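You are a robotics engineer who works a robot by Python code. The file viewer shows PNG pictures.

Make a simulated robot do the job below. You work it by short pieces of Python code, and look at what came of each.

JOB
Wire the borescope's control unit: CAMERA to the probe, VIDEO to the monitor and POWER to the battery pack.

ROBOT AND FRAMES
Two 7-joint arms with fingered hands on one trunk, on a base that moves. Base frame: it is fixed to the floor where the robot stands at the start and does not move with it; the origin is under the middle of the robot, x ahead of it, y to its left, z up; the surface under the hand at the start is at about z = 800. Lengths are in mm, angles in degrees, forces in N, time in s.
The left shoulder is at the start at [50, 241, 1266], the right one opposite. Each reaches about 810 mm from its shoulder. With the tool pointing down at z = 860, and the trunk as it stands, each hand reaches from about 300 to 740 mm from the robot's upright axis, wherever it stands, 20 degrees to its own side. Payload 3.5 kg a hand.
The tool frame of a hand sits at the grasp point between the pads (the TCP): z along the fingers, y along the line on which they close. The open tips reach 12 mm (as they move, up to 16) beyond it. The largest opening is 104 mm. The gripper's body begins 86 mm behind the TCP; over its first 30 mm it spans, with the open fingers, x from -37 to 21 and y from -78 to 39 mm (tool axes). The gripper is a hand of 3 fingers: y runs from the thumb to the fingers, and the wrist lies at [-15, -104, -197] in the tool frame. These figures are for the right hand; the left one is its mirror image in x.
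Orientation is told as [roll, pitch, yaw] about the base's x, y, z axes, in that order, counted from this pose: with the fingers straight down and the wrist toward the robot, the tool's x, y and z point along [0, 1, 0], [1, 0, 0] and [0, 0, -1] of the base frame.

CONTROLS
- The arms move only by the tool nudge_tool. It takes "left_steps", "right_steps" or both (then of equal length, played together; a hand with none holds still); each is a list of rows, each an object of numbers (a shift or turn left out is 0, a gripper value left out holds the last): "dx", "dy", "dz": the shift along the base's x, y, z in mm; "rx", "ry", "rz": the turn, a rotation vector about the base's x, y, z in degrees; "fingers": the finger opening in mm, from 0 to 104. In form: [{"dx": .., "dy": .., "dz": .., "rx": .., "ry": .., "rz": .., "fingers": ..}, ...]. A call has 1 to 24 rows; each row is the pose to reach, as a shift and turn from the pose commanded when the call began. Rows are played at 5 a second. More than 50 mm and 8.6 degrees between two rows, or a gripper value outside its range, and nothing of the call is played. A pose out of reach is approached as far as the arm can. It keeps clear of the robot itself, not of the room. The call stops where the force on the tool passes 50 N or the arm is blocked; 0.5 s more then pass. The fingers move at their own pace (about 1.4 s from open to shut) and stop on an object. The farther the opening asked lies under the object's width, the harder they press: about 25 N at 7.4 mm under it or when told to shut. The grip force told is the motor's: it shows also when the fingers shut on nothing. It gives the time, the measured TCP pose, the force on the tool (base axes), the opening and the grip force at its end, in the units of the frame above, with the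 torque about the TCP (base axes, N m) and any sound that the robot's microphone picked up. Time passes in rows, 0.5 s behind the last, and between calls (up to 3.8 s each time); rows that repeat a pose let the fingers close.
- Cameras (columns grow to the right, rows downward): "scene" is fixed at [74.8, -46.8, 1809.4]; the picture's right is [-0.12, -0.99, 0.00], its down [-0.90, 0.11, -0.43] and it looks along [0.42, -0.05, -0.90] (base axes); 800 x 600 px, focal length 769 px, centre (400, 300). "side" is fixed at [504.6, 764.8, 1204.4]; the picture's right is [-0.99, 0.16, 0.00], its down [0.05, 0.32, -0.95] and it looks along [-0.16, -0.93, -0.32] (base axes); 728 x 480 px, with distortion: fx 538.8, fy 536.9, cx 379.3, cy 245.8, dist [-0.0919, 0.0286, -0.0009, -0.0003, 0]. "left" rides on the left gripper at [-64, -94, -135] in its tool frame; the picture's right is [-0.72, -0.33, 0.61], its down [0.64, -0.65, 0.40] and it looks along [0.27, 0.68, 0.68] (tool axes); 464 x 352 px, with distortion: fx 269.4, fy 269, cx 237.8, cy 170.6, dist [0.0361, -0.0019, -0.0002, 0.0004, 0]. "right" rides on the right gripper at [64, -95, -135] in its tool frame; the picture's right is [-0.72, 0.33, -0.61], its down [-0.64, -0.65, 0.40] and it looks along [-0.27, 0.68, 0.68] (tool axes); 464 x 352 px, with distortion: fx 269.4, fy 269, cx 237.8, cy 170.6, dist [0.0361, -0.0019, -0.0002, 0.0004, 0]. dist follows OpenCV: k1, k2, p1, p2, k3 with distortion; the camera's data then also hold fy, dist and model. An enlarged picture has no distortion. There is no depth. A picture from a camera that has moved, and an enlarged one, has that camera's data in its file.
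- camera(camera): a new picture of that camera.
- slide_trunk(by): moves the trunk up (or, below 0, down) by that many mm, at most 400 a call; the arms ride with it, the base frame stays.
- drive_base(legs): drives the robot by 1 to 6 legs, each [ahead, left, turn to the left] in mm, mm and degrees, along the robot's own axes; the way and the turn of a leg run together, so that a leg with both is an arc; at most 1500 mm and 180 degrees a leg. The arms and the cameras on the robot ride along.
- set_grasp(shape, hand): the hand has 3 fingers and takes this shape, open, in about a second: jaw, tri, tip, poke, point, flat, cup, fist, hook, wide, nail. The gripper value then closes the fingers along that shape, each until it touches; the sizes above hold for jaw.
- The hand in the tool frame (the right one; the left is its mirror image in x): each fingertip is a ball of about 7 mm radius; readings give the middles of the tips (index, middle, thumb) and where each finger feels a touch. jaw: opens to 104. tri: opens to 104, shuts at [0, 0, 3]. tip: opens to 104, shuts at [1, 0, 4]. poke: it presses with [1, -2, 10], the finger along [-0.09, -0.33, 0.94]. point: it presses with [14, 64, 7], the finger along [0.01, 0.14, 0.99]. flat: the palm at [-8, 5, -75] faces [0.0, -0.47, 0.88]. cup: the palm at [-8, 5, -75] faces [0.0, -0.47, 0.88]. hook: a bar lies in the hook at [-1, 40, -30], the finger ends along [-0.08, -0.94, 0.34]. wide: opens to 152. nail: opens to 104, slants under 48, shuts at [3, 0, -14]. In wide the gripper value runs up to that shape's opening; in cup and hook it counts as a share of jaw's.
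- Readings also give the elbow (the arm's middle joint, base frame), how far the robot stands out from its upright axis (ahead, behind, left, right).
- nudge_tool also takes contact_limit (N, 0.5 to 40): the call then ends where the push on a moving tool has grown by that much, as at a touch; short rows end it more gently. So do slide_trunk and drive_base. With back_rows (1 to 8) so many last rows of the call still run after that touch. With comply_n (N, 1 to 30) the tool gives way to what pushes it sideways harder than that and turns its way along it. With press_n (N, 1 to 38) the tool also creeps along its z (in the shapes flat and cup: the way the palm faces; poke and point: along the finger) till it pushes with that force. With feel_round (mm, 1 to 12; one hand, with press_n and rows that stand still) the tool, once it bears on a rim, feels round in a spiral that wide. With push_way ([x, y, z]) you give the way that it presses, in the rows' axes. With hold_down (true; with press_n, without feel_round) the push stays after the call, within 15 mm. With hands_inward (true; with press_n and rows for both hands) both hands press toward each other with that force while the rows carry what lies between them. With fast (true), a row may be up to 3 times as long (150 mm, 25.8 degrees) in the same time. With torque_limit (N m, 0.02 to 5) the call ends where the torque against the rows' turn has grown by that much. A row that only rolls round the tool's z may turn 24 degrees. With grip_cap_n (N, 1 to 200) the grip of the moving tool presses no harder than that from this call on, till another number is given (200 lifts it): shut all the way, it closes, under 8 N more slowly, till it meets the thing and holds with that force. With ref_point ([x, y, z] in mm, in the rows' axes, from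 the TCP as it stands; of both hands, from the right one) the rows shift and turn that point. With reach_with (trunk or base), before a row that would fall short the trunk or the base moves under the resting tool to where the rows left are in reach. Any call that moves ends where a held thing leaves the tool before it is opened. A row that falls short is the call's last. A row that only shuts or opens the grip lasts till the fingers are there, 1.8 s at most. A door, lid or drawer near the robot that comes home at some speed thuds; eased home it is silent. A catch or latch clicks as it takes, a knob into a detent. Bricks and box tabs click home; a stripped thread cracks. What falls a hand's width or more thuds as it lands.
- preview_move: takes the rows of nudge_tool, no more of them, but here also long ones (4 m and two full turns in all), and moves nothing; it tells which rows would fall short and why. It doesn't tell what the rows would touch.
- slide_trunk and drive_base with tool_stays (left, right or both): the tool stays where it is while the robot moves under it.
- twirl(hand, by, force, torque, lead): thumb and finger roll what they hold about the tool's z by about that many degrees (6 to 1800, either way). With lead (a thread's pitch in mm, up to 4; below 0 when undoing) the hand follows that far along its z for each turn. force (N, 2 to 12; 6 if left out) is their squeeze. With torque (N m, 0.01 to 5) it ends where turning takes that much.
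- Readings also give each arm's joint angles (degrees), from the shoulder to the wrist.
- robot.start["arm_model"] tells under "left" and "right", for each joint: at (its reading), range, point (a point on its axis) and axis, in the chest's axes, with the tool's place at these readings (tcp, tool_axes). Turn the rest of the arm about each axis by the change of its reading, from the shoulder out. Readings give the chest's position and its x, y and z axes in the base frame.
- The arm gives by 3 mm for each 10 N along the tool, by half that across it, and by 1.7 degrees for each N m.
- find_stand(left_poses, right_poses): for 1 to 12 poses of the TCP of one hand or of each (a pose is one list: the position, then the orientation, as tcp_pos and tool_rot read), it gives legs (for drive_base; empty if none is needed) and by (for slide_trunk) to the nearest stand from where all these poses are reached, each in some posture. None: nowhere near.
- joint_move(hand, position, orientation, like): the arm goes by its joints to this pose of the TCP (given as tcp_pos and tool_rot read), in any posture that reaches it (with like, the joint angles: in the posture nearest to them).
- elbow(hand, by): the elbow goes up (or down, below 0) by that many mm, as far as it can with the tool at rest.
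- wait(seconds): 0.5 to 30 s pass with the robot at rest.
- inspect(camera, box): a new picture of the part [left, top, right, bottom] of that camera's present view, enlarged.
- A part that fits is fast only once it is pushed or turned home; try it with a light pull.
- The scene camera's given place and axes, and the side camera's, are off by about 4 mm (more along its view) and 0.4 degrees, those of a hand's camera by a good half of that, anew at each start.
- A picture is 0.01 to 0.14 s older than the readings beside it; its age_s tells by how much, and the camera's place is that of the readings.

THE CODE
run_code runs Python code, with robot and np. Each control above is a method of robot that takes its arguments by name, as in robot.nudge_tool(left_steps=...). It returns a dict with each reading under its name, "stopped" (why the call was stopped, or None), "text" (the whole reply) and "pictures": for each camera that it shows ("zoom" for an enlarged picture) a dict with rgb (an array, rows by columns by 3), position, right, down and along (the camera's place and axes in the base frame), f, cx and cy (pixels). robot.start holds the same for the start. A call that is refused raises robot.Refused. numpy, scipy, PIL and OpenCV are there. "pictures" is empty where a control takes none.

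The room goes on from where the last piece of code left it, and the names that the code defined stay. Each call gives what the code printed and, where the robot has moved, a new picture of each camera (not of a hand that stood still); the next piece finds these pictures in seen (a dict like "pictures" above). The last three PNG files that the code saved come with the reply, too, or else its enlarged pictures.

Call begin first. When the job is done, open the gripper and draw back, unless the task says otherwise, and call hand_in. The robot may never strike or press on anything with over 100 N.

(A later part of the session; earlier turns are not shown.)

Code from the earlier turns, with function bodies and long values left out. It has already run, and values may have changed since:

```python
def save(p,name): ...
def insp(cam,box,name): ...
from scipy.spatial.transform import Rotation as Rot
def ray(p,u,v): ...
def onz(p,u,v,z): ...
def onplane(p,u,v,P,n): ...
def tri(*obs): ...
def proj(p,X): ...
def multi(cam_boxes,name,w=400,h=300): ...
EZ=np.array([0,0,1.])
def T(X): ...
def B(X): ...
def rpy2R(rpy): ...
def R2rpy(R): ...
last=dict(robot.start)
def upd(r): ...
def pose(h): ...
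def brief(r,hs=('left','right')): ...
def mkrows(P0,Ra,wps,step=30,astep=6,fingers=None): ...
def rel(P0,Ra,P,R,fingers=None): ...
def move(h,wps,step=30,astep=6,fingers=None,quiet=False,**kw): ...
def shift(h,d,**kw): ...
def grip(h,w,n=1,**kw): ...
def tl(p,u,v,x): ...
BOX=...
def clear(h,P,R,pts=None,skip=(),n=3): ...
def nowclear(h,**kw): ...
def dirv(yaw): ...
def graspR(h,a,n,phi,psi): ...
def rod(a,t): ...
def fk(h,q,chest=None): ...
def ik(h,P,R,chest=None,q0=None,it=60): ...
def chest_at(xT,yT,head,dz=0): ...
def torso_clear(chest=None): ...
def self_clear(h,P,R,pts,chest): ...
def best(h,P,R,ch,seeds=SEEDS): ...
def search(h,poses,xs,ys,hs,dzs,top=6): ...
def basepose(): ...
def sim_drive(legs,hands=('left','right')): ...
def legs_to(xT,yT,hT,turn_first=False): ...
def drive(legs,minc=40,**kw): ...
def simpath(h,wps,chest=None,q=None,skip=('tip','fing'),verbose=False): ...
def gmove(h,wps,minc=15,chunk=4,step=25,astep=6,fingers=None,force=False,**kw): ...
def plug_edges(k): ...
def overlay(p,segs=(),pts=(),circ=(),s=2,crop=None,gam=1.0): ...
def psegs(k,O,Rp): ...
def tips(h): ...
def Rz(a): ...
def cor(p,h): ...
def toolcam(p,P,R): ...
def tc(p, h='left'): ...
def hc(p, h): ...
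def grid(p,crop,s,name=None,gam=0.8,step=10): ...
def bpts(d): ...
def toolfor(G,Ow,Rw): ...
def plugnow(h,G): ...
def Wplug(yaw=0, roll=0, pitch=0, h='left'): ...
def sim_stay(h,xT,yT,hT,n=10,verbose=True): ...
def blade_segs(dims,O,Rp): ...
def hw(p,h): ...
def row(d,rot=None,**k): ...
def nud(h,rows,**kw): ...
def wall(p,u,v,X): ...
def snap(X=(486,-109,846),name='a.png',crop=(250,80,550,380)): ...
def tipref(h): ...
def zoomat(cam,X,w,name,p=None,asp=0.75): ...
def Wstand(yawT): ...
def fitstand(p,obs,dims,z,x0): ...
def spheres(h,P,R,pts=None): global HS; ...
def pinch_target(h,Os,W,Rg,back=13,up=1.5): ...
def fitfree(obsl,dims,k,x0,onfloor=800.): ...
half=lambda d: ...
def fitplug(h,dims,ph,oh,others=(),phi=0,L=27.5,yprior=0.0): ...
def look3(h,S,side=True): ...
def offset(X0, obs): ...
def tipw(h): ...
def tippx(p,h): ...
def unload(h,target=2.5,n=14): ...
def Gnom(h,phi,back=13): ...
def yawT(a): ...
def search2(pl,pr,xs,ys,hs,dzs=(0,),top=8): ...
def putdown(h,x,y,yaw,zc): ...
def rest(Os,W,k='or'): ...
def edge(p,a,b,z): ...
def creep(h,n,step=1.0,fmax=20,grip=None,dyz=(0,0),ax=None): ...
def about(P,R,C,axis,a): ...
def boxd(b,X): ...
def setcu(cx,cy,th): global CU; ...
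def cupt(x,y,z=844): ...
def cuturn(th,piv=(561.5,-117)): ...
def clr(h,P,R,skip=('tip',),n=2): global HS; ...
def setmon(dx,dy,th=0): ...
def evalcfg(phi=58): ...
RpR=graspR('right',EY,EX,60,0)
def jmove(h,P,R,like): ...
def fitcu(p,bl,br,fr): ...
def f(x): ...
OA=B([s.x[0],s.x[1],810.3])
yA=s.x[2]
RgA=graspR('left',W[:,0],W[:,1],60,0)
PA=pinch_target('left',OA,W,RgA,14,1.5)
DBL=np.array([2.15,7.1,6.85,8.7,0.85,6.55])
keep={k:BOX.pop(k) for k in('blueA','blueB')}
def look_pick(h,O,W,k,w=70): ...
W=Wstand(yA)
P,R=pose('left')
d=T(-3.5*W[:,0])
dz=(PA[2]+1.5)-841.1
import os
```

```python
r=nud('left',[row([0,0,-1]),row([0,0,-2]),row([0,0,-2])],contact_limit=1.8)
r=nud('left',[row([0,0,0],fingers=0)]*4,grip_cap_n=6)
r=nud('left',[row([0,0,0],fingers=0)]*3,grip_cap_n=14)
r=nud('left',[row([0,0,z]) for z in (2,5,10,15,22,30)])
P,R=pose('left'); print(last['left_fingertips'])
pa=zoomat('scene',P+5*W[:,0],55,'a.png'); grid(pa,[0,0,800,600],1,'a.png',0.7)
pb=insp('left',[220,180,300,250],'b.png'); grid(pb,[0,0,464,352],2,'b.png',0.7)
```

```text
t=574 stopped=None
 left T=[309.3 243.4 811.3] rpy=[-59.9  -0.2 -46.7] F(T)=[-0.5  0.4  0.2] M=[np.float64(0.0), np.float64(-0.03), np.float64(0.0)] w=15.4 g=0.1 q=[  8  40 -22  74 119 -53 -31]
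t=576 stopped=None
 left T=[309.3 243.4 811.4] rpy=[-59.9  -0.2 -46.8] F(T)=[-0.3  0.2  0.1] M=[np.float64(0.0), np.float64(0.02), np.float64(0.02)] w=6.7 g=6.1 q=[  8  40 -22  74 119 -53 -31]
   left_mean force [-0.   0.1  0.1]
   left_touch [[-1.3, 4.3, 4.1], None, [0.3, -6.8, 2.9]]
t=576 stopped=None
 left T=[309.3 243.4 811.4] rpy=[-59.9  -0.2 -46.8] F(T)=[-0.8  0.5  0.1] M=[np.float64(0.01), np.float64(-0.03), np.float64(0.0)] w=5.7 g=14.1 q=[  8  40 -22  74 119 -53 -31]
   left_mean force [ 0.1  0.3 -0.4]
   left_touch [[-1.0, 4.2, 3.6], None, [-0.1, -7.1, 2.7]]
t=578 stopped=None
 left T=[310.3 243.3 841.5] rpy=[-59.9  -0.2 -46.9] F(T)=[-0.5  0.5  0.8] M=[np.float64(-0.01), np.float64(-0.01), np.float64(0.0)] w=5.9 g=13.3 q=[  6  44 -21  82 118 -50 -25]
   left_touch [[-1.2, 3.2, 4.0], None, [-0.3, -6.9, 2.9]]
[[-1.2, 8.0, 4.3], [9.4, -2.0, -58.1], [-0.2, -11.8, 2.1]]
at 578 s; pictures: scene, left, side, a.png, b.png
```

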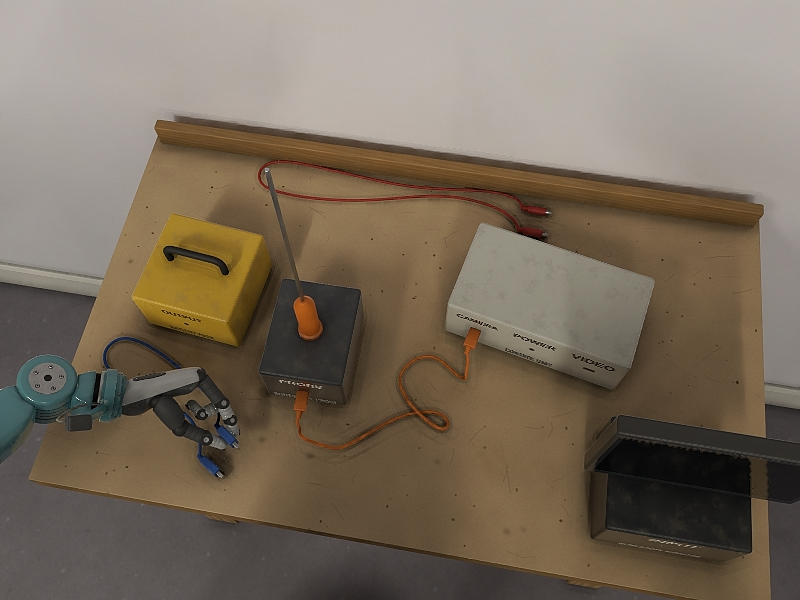

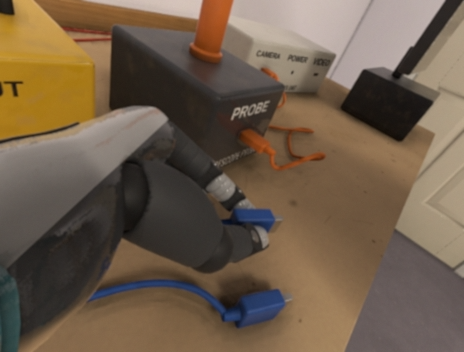

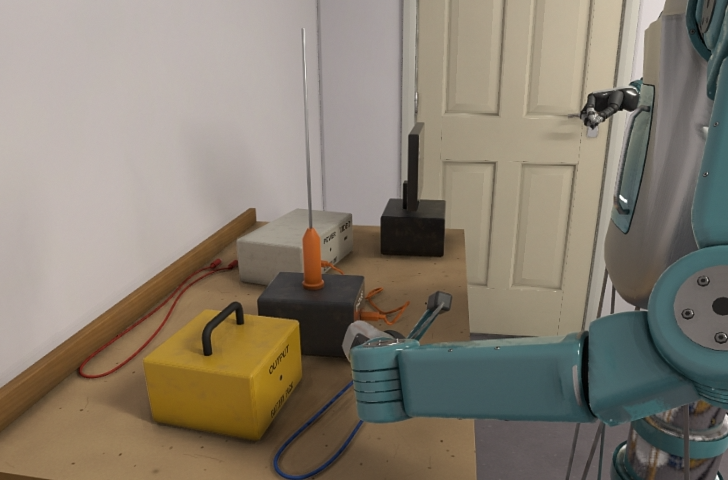

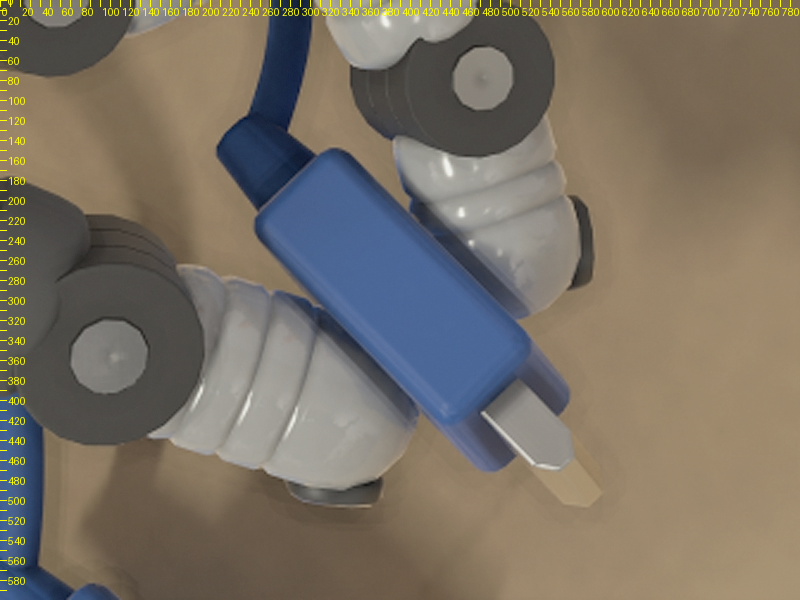

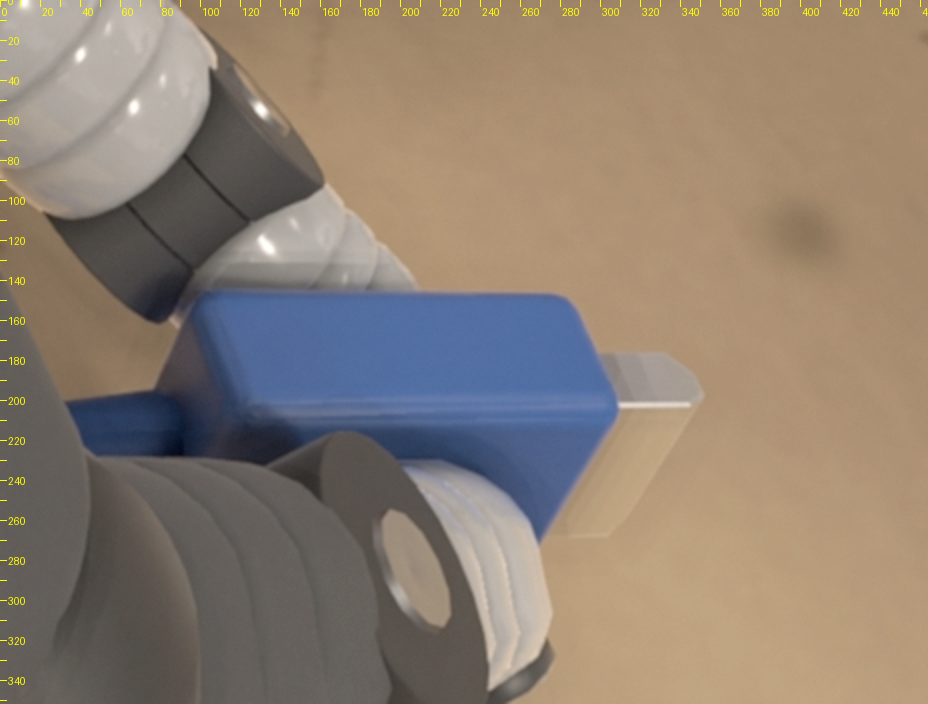

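```python
P,R=pose('left'); DIM=DBL
G=fitplug('left',DBL,hc(pb,'left'),{'c+':(333,176.5),'t+':(347.5,186.5),'t-':(352,197.5),'c-':(346,202.5),'C-':(304.5,267.5)},
  [(toolcam(pa,P,R),{'b+':(521,380),'b-':(483,413),'c+':(571,434),'t+':(573,458),'t-':(561,469),'c-':(535,466),'C-':(566,503),'T-':(589,506),'T+':(602,493),'rel':(242,137)})],phi=60,yprior=-1.5)
for t in last['left_fingertips']: print(G[1].T@(np.array(t)-G[0]))
overlay(hc(pb,'left'),psegs('bl',*G),gam=0.7).save('b.png')
SV=cupt(-70,-81,844); print(SV,CU)
PV,RV=toolfor(G,B(SV),Wplug(CU[2],0,0)); print(clr('left',PV,RV,n=4), nowclear('left'))
holds=[(B(cupt(0,-70,902)),yawT(y)) for y in (40,70)]
for hd_ in holds:
    print('hold',T(hd_[0])); res=search2([(PV,RV)],[hd_],[-60,-10],[-460,-380,-300,-220],[-10,5,20],(0,60),top=5)
```

```text
O [-6.6 -1.7 15.6] shifts [2.7 1.3] res 1.6 a [-50.9  -6.1  85.9] n [-4.1 99.8  4.7] phi 59.3 pinch in plug [-13.8   0.9   0.5]
[-13.   9.   1.]
[-71.4  -4.4  23.9]
[-14.2 -10.9   1.5]
[ 474.2 -214.4  844. ] (np.float64(559.45548558639), np.float64(-149.6641598643653), np.float64(-11.98909568461201))
[('fing/cu', 15), ('hand/table', 25), ('hand/screen', 27), ('fing/mon', 35)] [('tip/table', 35), ('fing/table', 39), ('fing/probe', 45)]
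hold [ 544.9 -218.1  902. ]
65 (-10, -380, 20, 0) (104, 'mon') [(array([ 34,  26, -59,  83,  64, -34, 149]), ('fore/screen', 65), 117), (array([ 78,  18, -97,  77,  46, -50,  56]), ('fore/screen', 71), 147)]
64 (-10, -380, 20, 60) (117, 'screen') [(array([ 31,  18, -57,  63,  80, -30, 126]), ('fore/screen', 64), 78), (array([ 70,  13, -98,  63,  45, -41,  53]), ('fore/screen', 69), 124)]
61 (-10, -300, 20, 60) (118, 'screen') [(array([ 30,  10, -60,  64,  61, -27, 143]), ('fore/screen', 64), 41), (array([ 68,  28, -97,  79,  40, -41,  55]), ('fore/screen', 72), 169)]
59 (-10, -460, 20, 0) (120, 'screen') [(array([ 36,  32, -56,  77,  84, -36, 130]), ('fore/screen', 65), 147), (array([ 78,   1, -97,  55,  51, -47,  51]), ('fore/screen', 59), 98)]
52 (-60, -300, 20, 60) (167, 'screen') [(array([ 41,   3, -70,  44,  88, -22, 126]), ('fore/screen', 64), 32), (array([ 69,  24, -95,  63,  52, -36,  39]), ('fore/screen', 56), 156)]
hold [ 544.9 -218.1  902. ]
65 (-10, -460, 20, 0) (120, 'screen') [(array([ 36,  32, -56,  77,  84, -36, 130]), ('fore/screen', 65), 147), (array([ 76,   2, -88,  44,  81, -41,  -9]), ('fore/screen', 68), 97)]
65 (-10, -380, 20, 0) (104, 'mon') [(array([ 34,  26, -59,  83,  64, -34, 149]), ('fore/screen', 65), 117), (array([ 76,  20, -91,  68,  76, -40,   0]), ('fore/screen', 83), 149)]
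64 (-10, -380, 20, 60) (117, 'screen') [(array([ 31,  18, -57,  63,  80, -30, 126]), ('fore/screen', 64), 78), (array([ 67,  13, -90,  51,  83, -34, -15]), ('fore/screen', 78), 120)]
61 (-10, -300, 20, 60) (118, 'screen') [(array([ 30,  10, -60,  64,  61, -27, 143]), ('fore/screen', 64), 41), (array([ 67,  28, -92,  68,  81, -33, -12]), ('fore/screen', 84), 167)]
52 (-60, -300, 20, 60) (167, 'screen') [(array([ 41,   3, -70,  44,  88, -22, 126]), ('fore/screen', 64), 32), (array([ 65,  20, -81,  47,  93, -39, -35]), ('fore/screen', 56), 140)]
at 578 s; pictures: b.png
```

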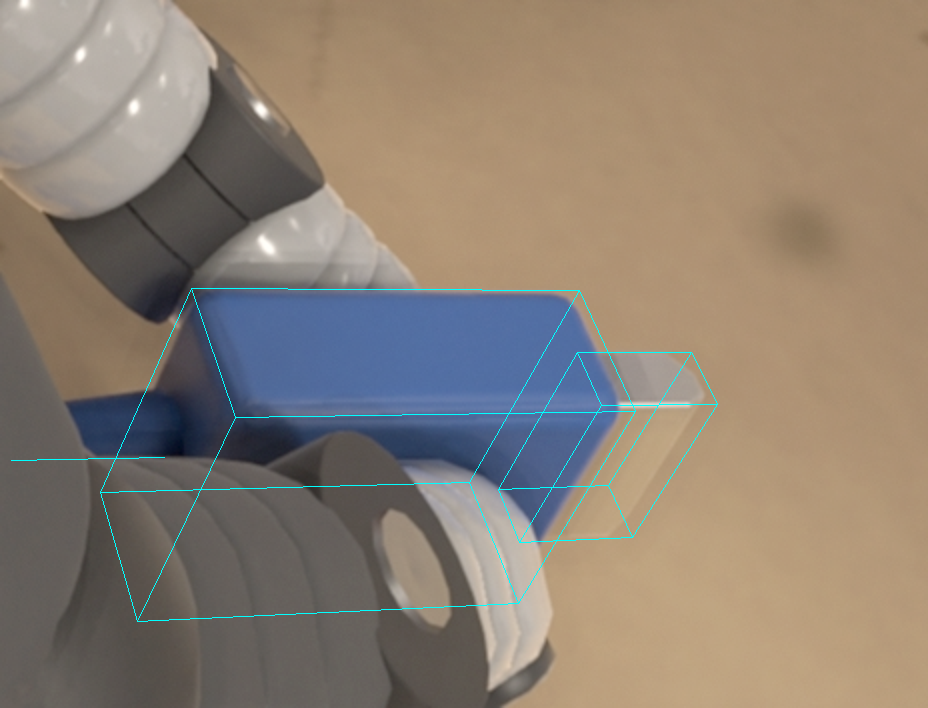

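```python
Pq,Rq=toolfor(G,B([268,190,915]),Wstand(-90))
P,R=pose('left')
r=gmove('left',[(P+45*EZ,R),(Pq,Rq)],minc=25,chunk=6,step=15,astep=4)
p,hd=basepose(); p=T(p)
r=drive(legs_to(p[0],p[1]-290,hd+16.6),minc=40)
brief(last,('left',))
```

```text
sim (('hand/bat', 72), ('fing/probe', 44), np.float64(0.2), array([ 15,  71, -66, 128, 133,  30, -12]))
t=582 stopped=None
 left T=[268.7 206.4 916.9] rpy=[-59.6   0.9 -13. ] F(T)=[-0.   0.1  0.4] M=[np.float64(0.02), np.float64(-0.03), np.float64(-0.01)] w=6.2 g=14.4 q=[ 18  71 -69 128 133  31 -10]
 clear [('tip/orpr', 92), ('fing/probe', 94), ('fing/orpr', 96)] elbow [  92.2  610.4 1144.3]
legs [[  73.1 -280.6    0. ]] {'left': ('fing/orpr', 80), 'right': ('fing/screen', 346), 'torso': ('table', 208)}
base [-123.3 -157.3    0. ] -14.799999999999997 None
t=584 stopped=None
 left T=[268.2 -87.1 918.4] rpy=[-59.6   0.9 -13.1] F(T)=[-0.6 -0.4 -0.6] M=[np.float64(-0.02), np.float64(0.02), np.float64(0.02)] w=6.2 g=13.9 q=[ 18  71 -69 128 132  31 -10]
at 584 s; pictures: scene, right, left, side
```

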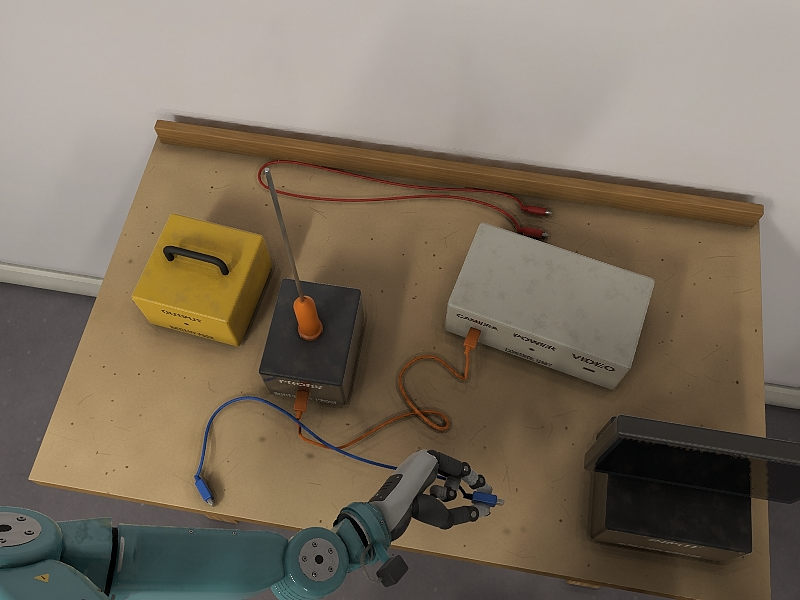

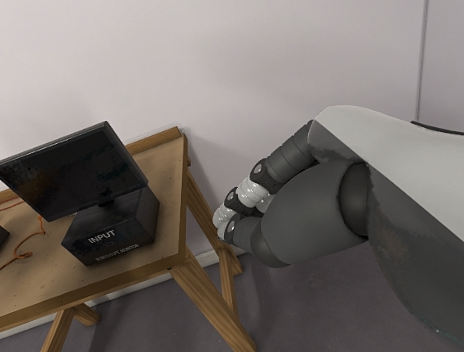

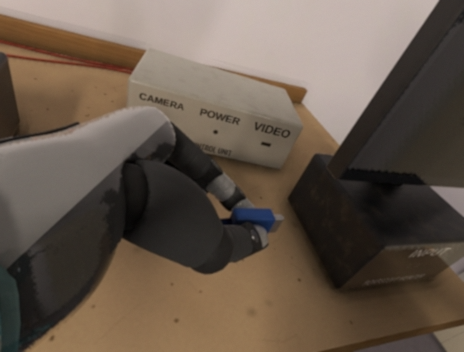

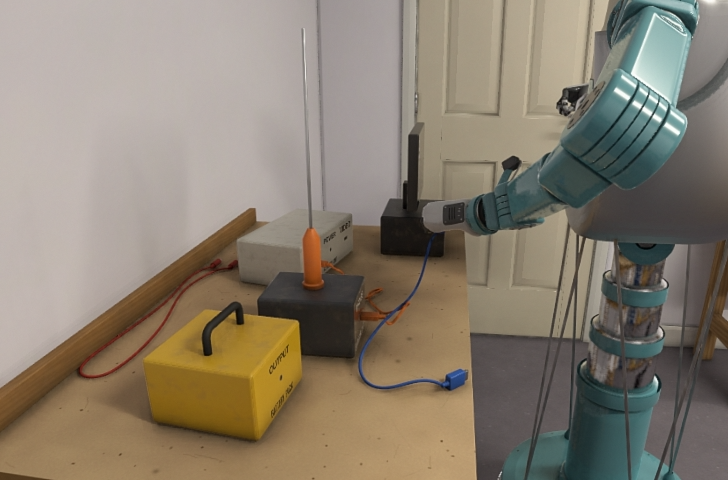

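```python
from scipy import ndimage as ndi
def findB(box=(150,380,480,540),show=None):
    p=robot.camera(camera='scene')['pictures']['scene']; a=np.asarray(p['rgb']).astype(int)
    m=(a[...,2]-a[...,0]>35)&(a[...,2]-a[...,1]>22); mm=np.zeros_like(m); mm[box[1]:box[3],box[0]:box[2]]=m[box[1]:box[3],box[0]:box[2]]
    e=ndi.binary_erosion(mm,iterations=3); lab,n=ndi.label(e); out=[]
    for i in range(1,n+1):
        v,u=ndi.center_of_mass(lab==i); out.append(T(onz(p,u+.5,v+.5,812))[:2].round())
    return out
print(findB())
for tgt in [(300,-92,925),(335,-97,930),(370,-102,935),(395,-115,940)]:
    P,R=pose('left'); r=gmove('left',[(B(tgt),R)],minc=25,chunk=8,step=8); b=findB(); print('B',b)
    if r is None or min(x[0] for x in b)<233: break
```

```text
[array([241., 259.]), array([290., -88.])]
sim (('hand/table', 135), ('tip/screen', 96), np.float64(0.0), array([ 24,  70, -69, 125, 140,  27, -14]))
t=586 stopped=None
 left T=[298.3 -91.9 924.1] rpy=[-59.6   0.9 -13.1] F(T)=[0.1 0.6 0.2] M=[np.float64(0.02), np.float64(-0.03), np.float64(0.0)] w=6.2 g=13.8 q=[ 24  70 -69 125 140  27 -14]
 clear [('tip/screen', 96), ('fing/screen', 105), ('tip/table', 116)] elbow [ 104.7  312.8 1145.5]
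B [array([241., 259.])]
sim (('hand/probe', 124), ('tip/screen', 91), np.float64(0.0), array([ 31,  68, -70, 120, 148,  23, -18]))
t=588 stopped=None
 left T=[335.9 -96.3 929.7] rpy=[-59.7   0.8 -13.1] F(T)=[-0.2 -0.1 -0.1] M=[np.float64(-0.01), np.float64(-0.01), np.float64(-0.01)] w=6.2 g=14.3 q=[ 31  68 -70 120 148  24 -18]
 clear [('tip/screen', 90), ('fing/screen', 101), ('tip/table', 122)] elbow [ 125.1  302.  1141.6]
B []
Traceback (most recent call last):
  File "code153", line 12, in <module>
    if r is None or min(x[0] for x in b)<233: break
                    ~~~^^^^^^^^^^^^^^^^^
ValueError: min() iterable argument is empty
at 588 s; pictures: scene, left, side
```

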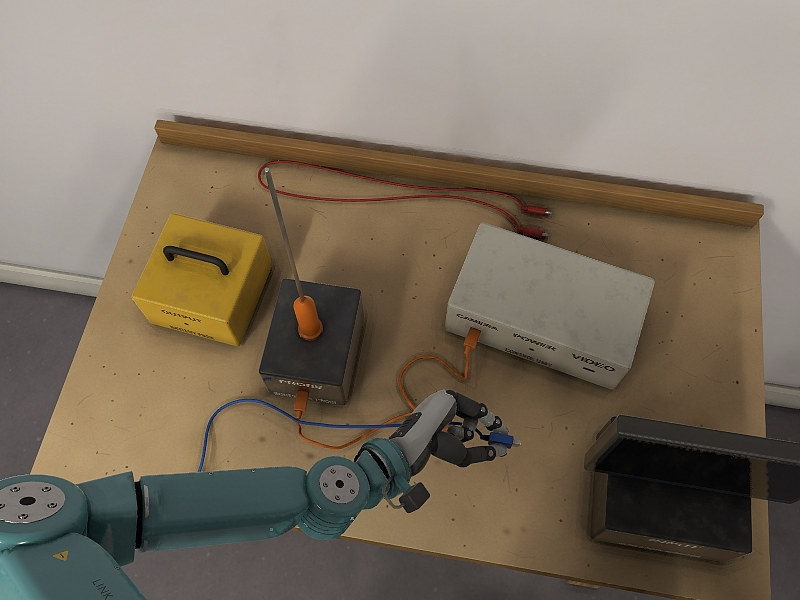

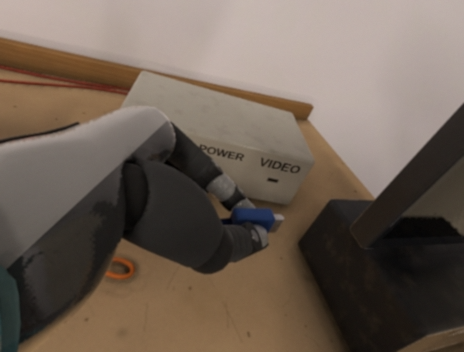

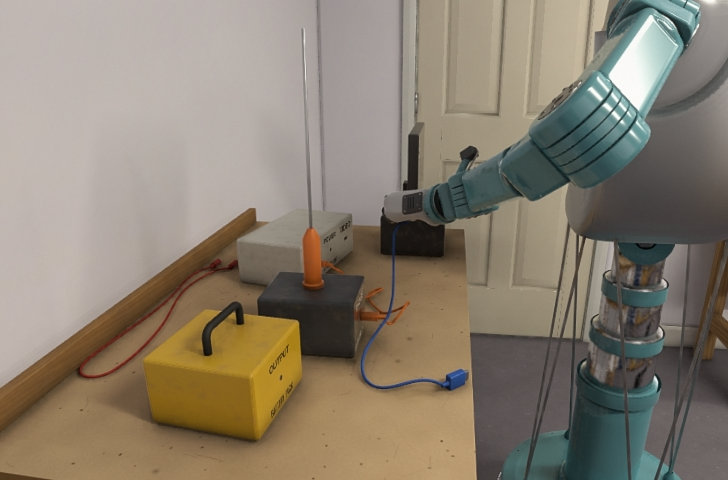

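```python
def findB(cam='side',box=(330,300,500,440)):
    p=robot.camera(camera=cam)['pictures'][cam]; a=np.asarray(p['rgb']).astype(int)
    m=(a[...,2]-a[...,0]>35)&(a[...,2]-a[...,1]>22); mm=np.zeros_like(m); mm[box[1]:box[3],box[0]:box[2]]=m[box[1]:box[3],box[0]:box[2]]
    e=ndi.binary_erosion(mm,iterations=3); lab,n=ndi.label(e); out=[]
    for i in range(1,n+1):
        v,u=ndi.center_of_mass(lab==i); out.append(T(onz(p,u+.5,v+.5,810))[:2].round())
    return out
b0=findB(); print(b0)
for tgt in [(370,-100,935),(400,-110,940),(415,-130,940),(420,-155,940),(425,-180,940)]:
    P,R=pose('left'); r=gmove('left',[(B(tgt),R)],minc=25,chunk=8,step=6); b=findB(); print('B',b)
    if r is None or not b or min(x[0] for x in b)<b0[0][0]-7: break
```

```text
[array([241., 259.])]
sim (('hand/probe', 108), ('tip/screen', 90), np.float64(0.0), array([ 37,  66, -72, 115, 155,  20, -21]))
t=590 stopped=None
 left T=[ 369.7 -100.9  935.9] rpy=[-59.7   0.8 -13.1] F(T)=[ 0.7 -0.1 -0.7] M=[np.float64(0.0), np.float64(0.01), np.float64(0.0)] w=5.3 g=14.3 q=[ 38  66 -73 115 155  20 -22]
 clear [('tip/screen', 89), ('fing/screen', 103), ('fing/orcam', 106)] elbow [ 136.5  293.6 1143.9]
B [array([239., 260.]), array([250., 270.])]
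sim (('hand/probe', 105), ('fing/cu', 88), np.float64(0.0), array([ 45,  63, -76, 110, 161,  18, -25]))
t=591 stopped=None
 left T=[ 400.  -109.8  939.7] rpy=[-59.7   0.8 -13. ] F(T)=[-0.1 -0.3 -0.3] M=[np.float64(0.0), np.float64(0.02), np.float64(0.0)] w=5.5 g=14.3 q=[ 51  64 -84 110 154  19 -16]
 clear [('fing/cu', 87), ('tip/cu', 89), ('tip/screen', 91)] elbow [ 166.3  280.2 1155.3]
B [array([229., 264.])]
at 591 s; pictures: scene, left, side
```

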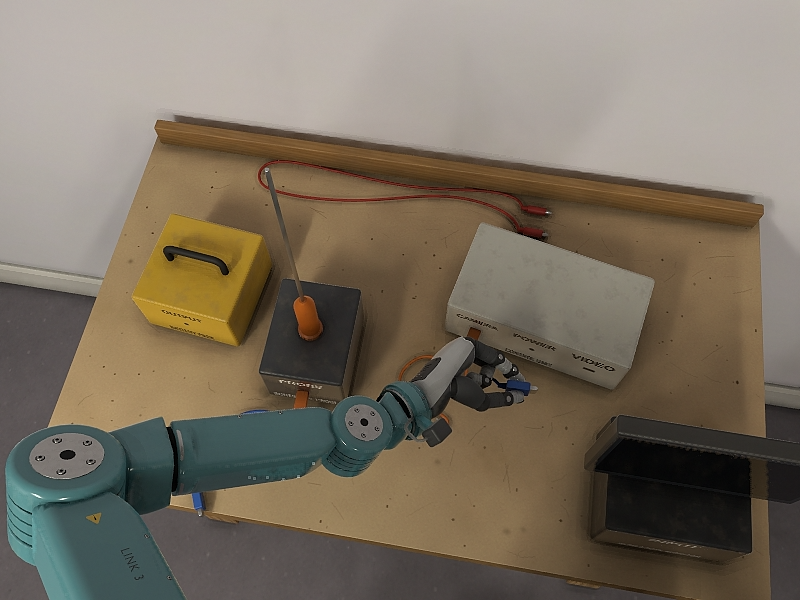

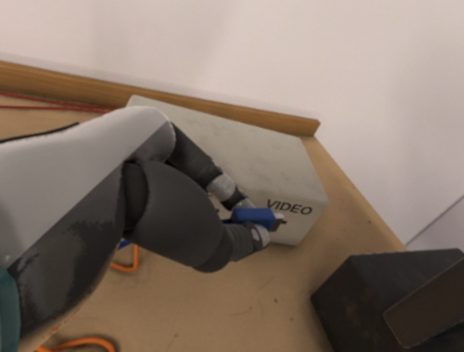

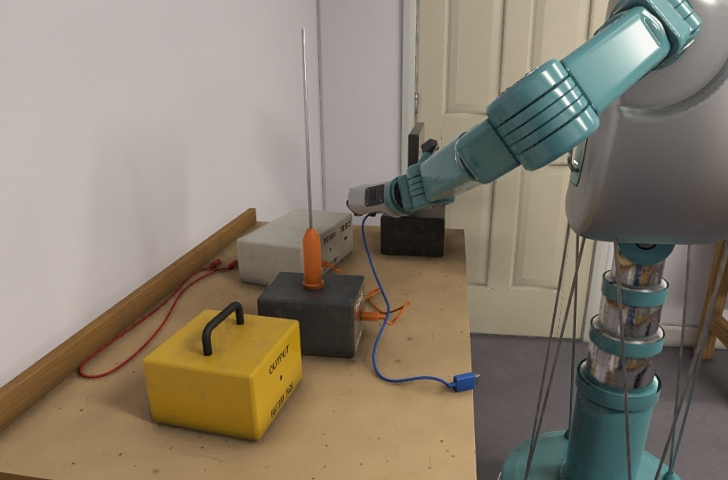

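```python
wps=[toolfor(G,B(o),Wstand(y)) for o,y in [((440,-105,950),-65),((490,-75,955),-40),((540,-45,958),-15),((585,-35,960),0),((625,-45,960),0),((660,-65,960),0)]]
print(simpath('left',wps,verbose=True))
```

```text
[ 406.7 -105.7  942.2] [ 52  64 -85 112 156  26 -16] 0 ('hand/probe', 109) ('fing/cu', 86) [ 165.2  279.2 1153.7]
[ 413.4 -101.6  944.7] [ 51  63 -85 114 158  33 -16] 0 ('hand/probe', 113) ('tip/cu', 83) [ 166.3  277.5 1152. ]
[420.1 -97.6 947.2] [ 51  62 -85 115 160  39 -16] 0 ('hand/probe', 118) ('tip/cu', 80) [ 168.   274.5 1149.1]
[426.8 -93.5 949.8] [ 51  61 -84 116 161  46 -16] 0 ('cam/screen', 123) ('tip/cu', 78) [ 170.5  270.3 1145.2]
[433.5 -89.4 952.3] [ 60  60 -94 117 162  54 -10] 0 ('cam/screen', 116) ('tip/cu', 76) [ 186.7  261.5 1157.3]
[442.3 -84.3 953.3] [ 63  58 -99 116 162  60  -5] 3 ('cam/screen', 111) ('tip/cu', 72) [ 197.1  252.5 1160.6]
[451.1 -79.1 954.3] [ 29  50 -56 116 162  60 -29] 5 ('cam/screen', 104) ('tip/cu', 68) [ 137.7  245.1 1075.7]
[459.9 -73.9 955.3] [ 14  35 -32 115 162  60 -49] 1 ('cam/screen', 98) ('tip/cu', 66) [  89.4  201.1 1014.1]
[468.7 -68.8 956.3] [ 15  32 -32 114 159  64 -48] 0 ('cam/screen', 93) ('tip/cu', 64) [  92.2  186.2 1007.4]
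[477.6 -63.6 957.3] [ 16  29 -31 112 156  68 -47] 0 ('cam/screen', 88) ('tip/cu', 63) [  95.6  170.1 1001.4]
[486.8 -58.9 957.9] [ 18  26 -31 109 153  72 -46] 0 ('cam/screen', 82) ('tip/cu', 61) [100.5 153.  996.9]
[496.1 -54.1 958.5] [ 20  23 -31 106 150  75 -45] 0 ('wrist/screen', 76) ('tip/cu', 61) [106.5 135.8 994.1]
[505.4 -49.4 959.1] [ 22  20 -31 103 147  79 -43] 0 ('wrist/screen', 61) ('tip/cu', 62) [113.7 118.5 993.1]
[514.6 -44.7 959.7] [ 24  17 -30  99 144  82 -42] 0 ('wrist/screen', 47) ('tip/cu', 62) [121.9 101.3 993.9]
[523.9 -39.9 960.3] [ 27  14 -30  94 141  84 -40] 0 ('wrist/screen', 35) ('tip/cu', 63) [131.1  84.2 996.7]
[538.7 -38.1 960.9] [ 31  11 -29  87 139  86 -37] 0 ('wrist/screen', 20) ('tip/cu', 64) [ 145.2   63.5 1003.8]
[553.4 -36.2 961.6] [ 35   8 -29  80 137  88 -34] 0 ('wrist/screen', 13) ('tip/cu', 64) [ 160.3   42.8 1014.4]
[568.1 -34.3 962.3] [ 40   5 -28  70 135  89 -31] 0 ('wrist/screen', 17) ('tip/cu', 65) [ 176.5   21.9 1029.1]
[588.1 -39.3 962.3] [ 44   3 -28  63 135  86 -29] 0 ('wrist/screen', 31) ('tip/cu', 65) [ 190.5   10.2 1043.7]
[608.1 -44.3 962.3] [ 49   2 -28  53 135  83 -26] 0 ('fore/screen', 39) ('tip/cu', 65) [ 204.9   -3.  1061.9]
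[625.6 -54.3 962.3] [ 55  -1 -28  42 135  79 -22] 0 ('fore/screen', 38) ('tip/cu', 65) [ 219.   -21.8 1086.2]
[643.1 -64.3 962.3] [ 64  -6 -28  21 134  72 -15] 0 ('fore/screen', 32) ('tip/cu', 65) [ 235.7  -52.  1131.8]
(('wrist/screen', 13), ('tip/cu', 61), np.float64(4.6), array([ 64,  -6, -28,  21, 134,  72, -15]))
at 591 s; pictures: none, as the robot has not moved
```

```python
from scipy.spatial.transform import Slerp
O,Rp=plugnow('left',G); Wt=Wplug(12,0,0)
sl=Slerp([0,1],Rot.from_matrix([Rp,Wt]))
pl=[((440,-105,945),0.2),((490,-75,950),0.5),((540,-45,955),0.8),((585,-35,955),1),((625,-45,955),1),((660,-65,955),1)]
wps=[toolfor(G,B(o),sl(s).as_matrix()) for o,s in pl]
print(simpath('left',wps,verbose=True))
for o,s in pl: print(np.linalg.norm(B(o)-38*sl(s).as_matrix()[:,0]-B([253,268,810])).round(),end=' ')
print(np.linalg.norm(O-38*Rp[:,0]-B([253,268,810])))
```

```text
[ 406.1 -106.3  940.2] [ 49  64 -82 109 154  19 -12] 0 ('hand/probe', 100) ('fing/cu', 84) [ 161.8  280.2 1150.3]
[ 412.1 -102.7  940.8] [ 47  63 -79 108 154  19  -8] 0 ('hand/probe', 96) ('fing/cu', 80) [ 159.2  280.3 1146.4]
[418.1 -99.2 941.3] [ 45  63 -77 108 154  20  -5] 0 ('hand/probe', 92) ('fing/cu', 76) [ 156.8  280.2 1142.7]
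[424.1 -95.6 941.9] [ 44  63 -75 107 154  20  -2] 0 ('hand/probe', 89) ('fing/cu', 72) [ 154.8  279.9 1139.2]
[430.1 -92.1 942.4] [ 42  62 -74 107 154  20   1] 0 ('hand/probe', 86) ('fing/cu', 69) [ 153.   279.4 1136. ]
[436.1 -88.6 942.9] [ 41  62 -72 106 155  21   4] 0 ('hand/probe', 83) ('fing/cu', 65) [ 151.6  278.8 1133. ]
[441.5 -85.4 943.1] [ 40  62 -71 106 156  22   7] 0 ('hand/probe', 81) ('fing/cu', 62) [ 150.   277.9 1129.5]
[446.8 -82.2 943.3] [ 39  61 -69 105 157  23  10] 0 ('hand/probe', 79) ('fing/cu', 59) [ 148.7  276.8 1126.2]
[452.2 -79.1 943.5] [ 38  61 -68 105 158  24  13] 0 ('hand/probe', 78) ('fing/cu', 56) [ 147.7  275.6 1123.1]
[457.5 -75.9 943.7] [ 37  60 -67 105 160  25  15] 0 ('hand/probe', 77) ('fing/cu', 53) [ 147.1  274.2 1120.2]
[462.8 -72.8 944. ] [ 36  59 -66 105 162  26  18] 0 ('hand/probe', 76) ('fing/cu', 50) [ 146.7  272.8 1117.6]
[468.2 -69.6 944.2] [ 38  60 -68 104 162  27  23] 0 ('hand/probe', 76) ('fing/cu', 47) [ 151.1  271.4 1120.7]
[473.5 -66.5 944.4] [ 42  60 -72 104 162  29  30] 0 ('hand/probe', 76) ('fing/cu', 44) [ 156.9  270.  1125.5]
[478.9 -63.3 944.6] [ 46  60 -77 104 162  31  37] 0 ('hand/probe', 77) ('fing/cu', 42) [ 164.2  268.2 1132.4]
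[484.5 -60.5 945.4] [ 51  60 -84 104 162  33  44] 0 ('hand/probe', 76) ('fing/cu', 40) [ 174.2  265.5 1142.5]
[490.1 -57.7 946.2] [ 60  60 -93 104 162  35  54] 0 ('hand/probe', 76) ('fing/cu', 37) [ 187.5  260.9 1157.5]
[495.8 -55.  947. ] [  69   58 -105  103  162   37   64] 0 ('hand/probe', 76) ('fing/cu', 35) [ 202.1  253.9 1175.1]
[501.4 -52.2 947.8] [  79   56 -118  103  162   39   76] 0 ('hand/probe', 76) ('fing/cu', 33) [ 219.   242.6 1197.1]
[507.  -49.4 948.5] [  90   52 -132  103  162   41   89] 0 ('hand/cu', 76) ('fing/cu', 31) [ 237.7  224.2 1223.8]
[512.7 -46.6 949.3] [  99   45 -145  102  162   43  104] 0 ('hand/cu', 74) ('fing/cu', 30) [ 255.7  197.5 1252.2]
[518.3 -43.8 950.1] [  99   45 -145  101  162   42  109] 4 ('cam/rod', 68) ('fing/cu', 27) [ 256.1  196.9 1252.8]
[523.9 -41.1 950.9] [  99   45 -145  100  162   41  114] 8 ('cam/rod', 60) ('fing/cu', 25) [ 256.3  196.3 1253.6]
[531.3 -40.3 951.5] [  99   44 -145   99  162   39  119] 12 ('cam/rod', 53) ('fing/cu', 22) [ 257.7  193.6 1254.4]
[538.6 -39.5 952.1] [  99   44 -145   97  162   37  124] 15 ('cam/rod', 47) ('fing/cu', 21) [ 259.1  190.8 1255.4]
[546.  -38.7 952.6] [  99   43 -145   95  162   35  128] 19 ('cam/rod', 42) ('fing/cu', 20) [ 260.4  188.1 1256.5]
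[553.3 -37.9 953.2] [ 100   42 -145   93  162   33  133] 22 ('cam/rod', 38) ('fing/cu', 18) [ 261.8  185.2 1257.7]
[560.7 -37.1 953.7] [ 100   42 -145   92  162   30  138] 25 ('cam/rod', 35) ('fing/cu', 17) [ 263.1  182.2 1259.1]
[568.  -36.3 954.3] [ 100   41 -145   90  162   27  143] 27 ('cam/rod', 32) ('fing/cu', 18) [ 264.5  178.9 1260.5]
[588.  -41.3 954.3] [ 100   38 -145   84  162   23  146] 26 ('hand/cu', 36) ('fing/cu', 18) [ 270.3  164.2 1259.1]
[608.  -46.3 954.3] [  99   35 -145   77  162   19  148] 24 ('hand/cu', 35) ('fing/cu', 19) [ 275.6  148.6 1256.1]
[625.5 -56.3 954.3] [  98   31 -145   71  162   16  151] 23 ('hand/cu', 36) ('fing/cu', 19) [ 280.4  130.4 1251.4]
[643.  -66.3 954.3] [  96   28 -145   64  162   11  154] 22 ('hand/cu', 37) ('fing/cu', 18) [ 284.   111.2 1244.5]
(('cam/rod', 32), ('fing/cu', 17), np.float64(27.1), array([  96,   28, -145,   64,  162,   11,  154]))
401.0 403.0 421.0 452.0 486.0 523.0 405.9609793367195
at 591 s; pictures: none, as the robot has not moved
```

```python
p,hd=basepose(); p=T(p)
ch,q=sim_stay('left',-60,-360,18,n=12)
pl=[((440,-105,950),0.2),((490,-75,960),0.5),((540,-50,970),0.8),((585,-45,970),1),((625,-55,970),1),((660,-75,970),1)]
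Wt=Wplug(18,0,0); sl=Slerp([0,1],Rot.from_matrix([Rp,Wt]))
wps=[toolfor(G,B(o),sl(s).as_matrix()) for o,s in pl]
print(simpath('left',wps,chest=ch,q=q,verbose=True))
```

```text
[ 53  63 -85 109 155  17 -16] 0 [('hand/probe', 105)] [ 154.   274.1 1153.4] (205.53207698161395, 'table')
[ 54  62 -86 108 155  14 -17] 0 [('hand/probe', 105)] [ 142.2  266.4 1153.3] (202.90192599172707, 'table')
[ 55  61 -87 106 155  11 -18] 0 [('hand/probe', 105)] [ 130.5  257.7 1153.4] (200.47195759617932, 'table')
[ 57  60 -88 105 156   8 -19] 0 [('hand/probe', 105)] [ 119.1  248.1 1153.5] (198.23566811053456, 'table')
[ 58  59 -88 103 156   5 -19] 0 [('hand/probe', 105)] [ 107.9  237.4 1153.6] (196.18630963235046, 'table')
[ 59  57 -89 101 156   1 -19] 0 [('hand/probe', 105)] [  97.   225.7 1153.6] (189.93606701826803, 'mon')
[ 61  56 -90  98 155  -2 -20] 0 [('hand/probe', 105)] [  86.5  213.1 1153.3] (182.3871465228783, 'mon')
[ 62  54 -90  96 155  -6 -20] 0 [('hand/probe', 105)] [  76.4  199.3 1152.8] (175.07627647784003, 'mon')
[ 63  53 -90  93 155  -9 -20] 0 [('hand/probe', 105)] [  66.8  184.5 1151.8] (168.00849137069378, 'mon')
[ 64  51 -90  90 155 -13 -20] 0 [('hand/probe', 105)] [  57.8  168.5 1150.6] (161.18818085022963, 'mon')
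[ 65  48 -90  86 154 -17 -21] 0 [('hand/probe', 105)] [  49.7  151.5 1149.1] (154.61906929370727, 'mon')
[ 65  46 -90  83 154 -21 -21] 0 [('hand/probe', 105)] [  42.6  133.2 1147.5] (148.30419759094883, 'mon')
[ 406.  -106.3  941. ] [ 65  46 -90  82 156 -21 -19] 0 ('hand/probe', 101) ('fing/cu', 85) [  43.1  131.8 1145. ]
[ 412.  -102.7  942.4] [ 64  45 -89  81 158 -20 -17] 0 ('hand/probe', 97) ('fing/cu', 81) [  43.6  130.8 1143.3]
[417.9 -99.2 943.7] [ 64  45 -89  80 160 -19 -15] 0 ('hand/probe', 94) ('fing/cu', 78) [  44.1  129.8 1141.8]
[423.9 -95.7 945. ] [ 64  45 -89  79 162 -18 -13] 0 ('hand/probe', 91) ('fing/cu', 75) [  44.8  128.8 1140.7]
[429.9 -92.2 946.4] [ 63  45 -88  79 162 -18  -9] 0 ('hand/probe', 88) ('fing/cu', 72) [  44.7  127.7 1138.2]
[435.8 -88.7 947.7] [ 63  44 -87  78 162 -17  -5] 0 ('hand/probe', 86) ('fing/cu', 69) [  45.   126.5 1136.3]
[441.2 -85.6 948.5] [ 62  44 -87  78 162 -15  -1] 0 ('hand/probe', 85) ('fing/cu', 66) [  44.5  125.7 1134.2]
[446.5 -82.5 949.3] [ 62  44 -86  78 162 -14   3] 0 ('hand/probe', 83) ('fing/cu', 64) [  44.4  124.9 1132.7]
[451.8 -79.4 950.1] [ 61  44 -86  78 162 -12   8] 0 ('hand/probe', 83) ('fing/cu', 61) [  44.8  124.3 1131.9]
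[457.1 -76.3 950.9] [ 62  44 -86  79 162 -10  13] 0 ('hand/probe', 83) ('fing/cu', 59) [  45.6  123.8 1131.8]
[462.4 -73.2 951.7] [ 62  43 -87  79 162  -8  18] 0 ('hand/probe', 83) ('fing/cu', 57) [  47.   123.4 1132.5]
[467.8 -70.2 952.5] [ 63  43 -88  79 162  -6  23] 0 ('hand/probe', 83) ('fing/cu', 55) [  48.9  123.2 1134.1]
[473.1 -67.1 953.3] [ 64  43 -90  80 162  -4  29] 0 ('hand/probe', 85) ('fing/cu', 53) [  52.1  123.1 1137.4]
[478.4 -64.  954.2] [ 65  43 -92  80 162  -2  34] 0 ('hand/probe', 85) ('fing/cu', 51) [  55.6  122.9 1141. ]
[484.1 -61.9 955.6] [ 67  42 -94  80 162   0  41] 0 ('hand/probe', 85) ('fing/cu', 49) [  60.6  122.5 1146.3]
[489.7 -59.9 957. ] [ 69  42 -97  81 162   2  47] 0 ('hand/probe', 86) ('fing/cu', 47) [  66.5  121.9 1153. ]
[495.4 -57.8 958.5] [  72   41 -101   81  162    5   54] 0 ('hand/cu', 87) ('fing/cu', 46) [  73.4  120.8 1161. ]
[501.1 -55.7 959.9] [  75   40 -105   81  162    7   62] 0 ('hand/cu', 85) ('fing/cu', 44) [  81.3  119.2 1170.5]
[506.7 -53.7 961.4] [  79   38 -109   81  162    8   70] 0 ('hand/cu', 84) ('fing/cu', 43) [  90.2  116.6 1181.4]
[512.4 -51.6 962.8] [  82   37 -114   81  162   10   79] 0 ('hand/cu', 83) ('fing/cu', 42) [ 100.   112.8 1193.6]
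[518.1 -49.6 964.2] [  86   35 -119   81  162   11   88] 0 ('hand/cu', 81) ('fing/cu', 42) [ 110.4  107.6 1206.8]
[523.7 -47.5 965.7] [  90   32 -124   80  162   12   97] 0 ('hand/cu', 80) ('fing/cu', 42) [ 121.   100.7 1220.6]
[531.1 -47.6 966.3] [  93   29 -129   79  162   13  106] 0 ('hand/cu', 77) ('fing/cu', 41) [ 132.6   91.  1232. ]
[538.6 -47.7 966.9] [  95   26 -133   78  162   13  115] 0 ('hand/cu', 74) ('fing/cu', 41) [ 143.5   80.  1242.8]
[546.  -47.8 967.5] [  97   23 -137   76  162   12  123] 0 ('hand/cu', 72) ('fing/cu', 40) [ 153.6   68.3 1252.4]
[553.4 -47.9 968.1] [  99   20 -140   75  162   11  132] 0 ('hand/cu', 70) ('fing/cu', 39) [ 162.4   56.4 1260.4]
[560.8 -47.9 968.7] [ 100   17 -143   72  162    9  140] 0 ('hand/cu', 69) ('fing/cu', 40) [ 170.1   44.6 1266.6]
[568.3 -48.  969.3] [ 101   15 -145   70  162    7  147] 0 ('hand/cu', 68) ('fing/cu', 43) [ 176.6   33.6 1270.8]
[588.3 -53.  969.3] [  99   12 -143   63  162    3  148] 0 ('hand/cu', 62) ('fing/cu', 42) [ 184.    19.9 1258.6]
[608.3 -58.  969.3] [  96    9 -141   54  162   -2  148] 0 ('hand/cu', 61) ('fing/cu', 42) [ 190.6    4.6 1243.1]
[625.8 -68.  969.3] [  93    5 -140   45  162   -6  148] 0 ('hand/cu', 61) ('fing/cu', 42) [ 196.9  -15.1 1227.6]
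[643.3 -78.  969.3] [  88    0 -138   33  162  -12  146] 0 ('hand/cu', 61) ('fing/cu', 42) [ 201.2  -40.7 1205.2]
(('hand/cu', 61), ('fing/cu', 39), np.float64(0.4), array([  88,    0, -138,   33,  162,  -12,  146]))
at 591 s; pictures: none, as the robot has not moved
```

```python
L=legs_to(-50,-370,19); print(L,sim_drive(L,hands=('right',)))
r=upd(robot.drive_base(legs=L,tool_stays='left')); p,hd=basepose(); print(T(p),hd+16.6,r['stopped']); brief(r); print(T(r['left_elbow']),findB())
r=upd(robot.elbow(hand='left',by=-90)); brief(r,('left',)); print(T(r['left_elbow']),nowclear('left'),findB())
print(simpath('left',wps,verbose=False))
```

```text
[[125.12148890757365, -186.40417631693543, 0.0], [0.0, 0.0, 33.8]] {'right': ('upper/screen', 277), 'torso': ('mon', 138)}
[ -50.9 -367.7    0. ] 18.3 None
t=602 stopped=None
 left T=[ 402.9 -116.1  938.1] rpy=[-59.7   0.8 -13.5] F(T)=[-0.8 -0.9 -0.1] M=[np.float64(-0.04), np.float64(0.02), np.float64(0.0)] w=5.5 g=14.1 q=[ 69  46 -96  82 -14  21 150]
 right T=[ 270.4 -740.  1091.1] rpy=[ 60.   -0.1 -13. ] F(T)=[-0.   0.1  0.9] M=[np.float64(-0.01), np.float64(-0.01), np.float64(-0.02)] w=0.0 g=24.3 q=[-50  29  77 113 126 -82   2]
[  55.3  125.  1161.7] [array([223., 267.])]
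t=603 stopped=None
 left T=[ 402.6 -115.7  937.9] rpy=[-59.6   0.8 -13.5] F(T)=[-0.1 -0.3 -0.6] M=[np.float64(0.02), np.float64(-0.03), np.float64(0.0)] w=5.5 g=13.9 q=[ 56  45 -76  82 -45  26 171]
[  35.3  118.  1122.2] [('fing/cu', 84), ('tip/cu', 86), ('tip/screen', 90)] [array([223., 267.])]
(('hand/cu', 61), ('fing/cu', 39), np.float64(0.2), array([ 60,  -1, -29,  38,  40, -42, 160]))
at 603 s; pictures: scene, right, left, side
```

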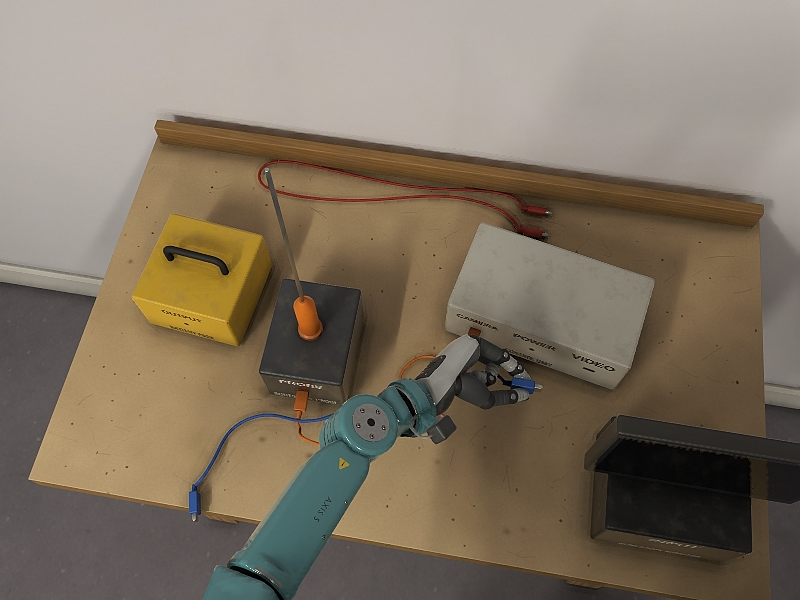

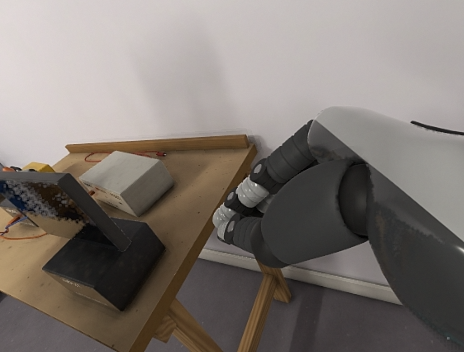

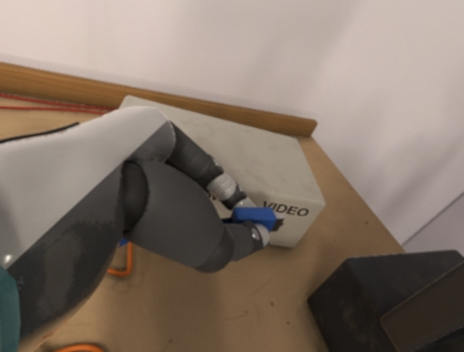

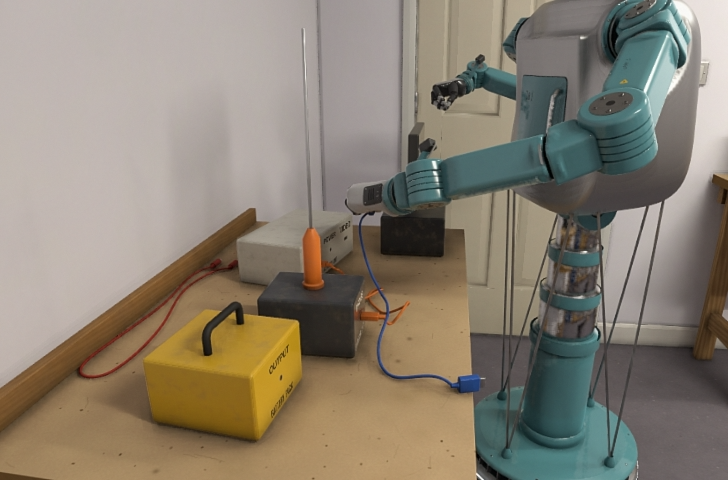

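```python
O,Rp=plugnow('left',G); sl=Slerp([0,1],Rot.from_matrix([Rp,Wt]))
pl=[((440,-105,950),0.2),((490,-70,960),0.5),((540,-45,970),0.8),((585,-40,970),1)]
for o,s in pl:
    r=gmove('left',[toolfor(G,B(o),sl(s).as_matrix())],minc=25,chunk=10,step=8,astep=4); b=findB(); print('B',b)
    if r is None or not b or min(x[0] for x in b)<216: break
```

```text
sim (('hand/probe', 86), ('fing/cu', 69), np.float64(0.2), array([ 64,  45, -89,  79, -13,  18, 170]))
t=606 stopped=None
 left T=[438.5 -90.2 948.3] rpy=[-73.7  15.5   1.1] F(T)=[ 0.2 -0.5  0.3] M=[np.float64(0.0), np.float64(0.02), np.float64(-0.02)] w=5.5 g=13.9 q=[ 62  45 -87  78 -17  18 173]
 clear [('fing/cu', 68), ('tip/cu', 69), ('fing/orcam', 80)] elbow [  47.8  119.7 1139. ]
B [array([222., 267.])]
sim (('hand/probe', 80), ('fing/cu', 51), np.float64(0.4), array([ 68,  44, -97,  80,  28,   5, 170]))
t=609 stopped=None
 left T=[478.3 -58.5 954.1] rpy=[-89.2  43.1  18.4] F(T)=[-0.4  0.4  0.2] M=[np.float64(-0.01), np.float64(0.0), np.float64(0.01)] w=5.6 g=13.9 q=[ 68  44 -97  80  25   5 174]
 clear [('fing/cu', 52), ('tip/cu', 56), ('fing/orcam', 70)] elbow [  58.8  121.5 1151.5]
B [array([222., 268.])]
sim (('hand/probe', 80), ('fing/cu', 42), np.float64(0.1), array([ 55,  37, -68,  81,  51, -24, 170]))
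t=611 stopped=None
 left T=[522.8 -41.6 966.8] rpy=[-98.7  72.6  36.1] F(T)=[-0.5 -0.6 -0.7] M=[np.float64(0.0), np.float64(0.01), np.float64(-0.02)] w=5.6 g=13.9 q=[ 56  38 -70  82  50 -24 173]
 clear [('fing/cu', 42), ('tip/cu', 62), ('fing/orcam', 70)] elbow [  64.5   95.6 1112.1]
B [array([214., 273.])]
at 611 s; pictures: scene, left, side
```

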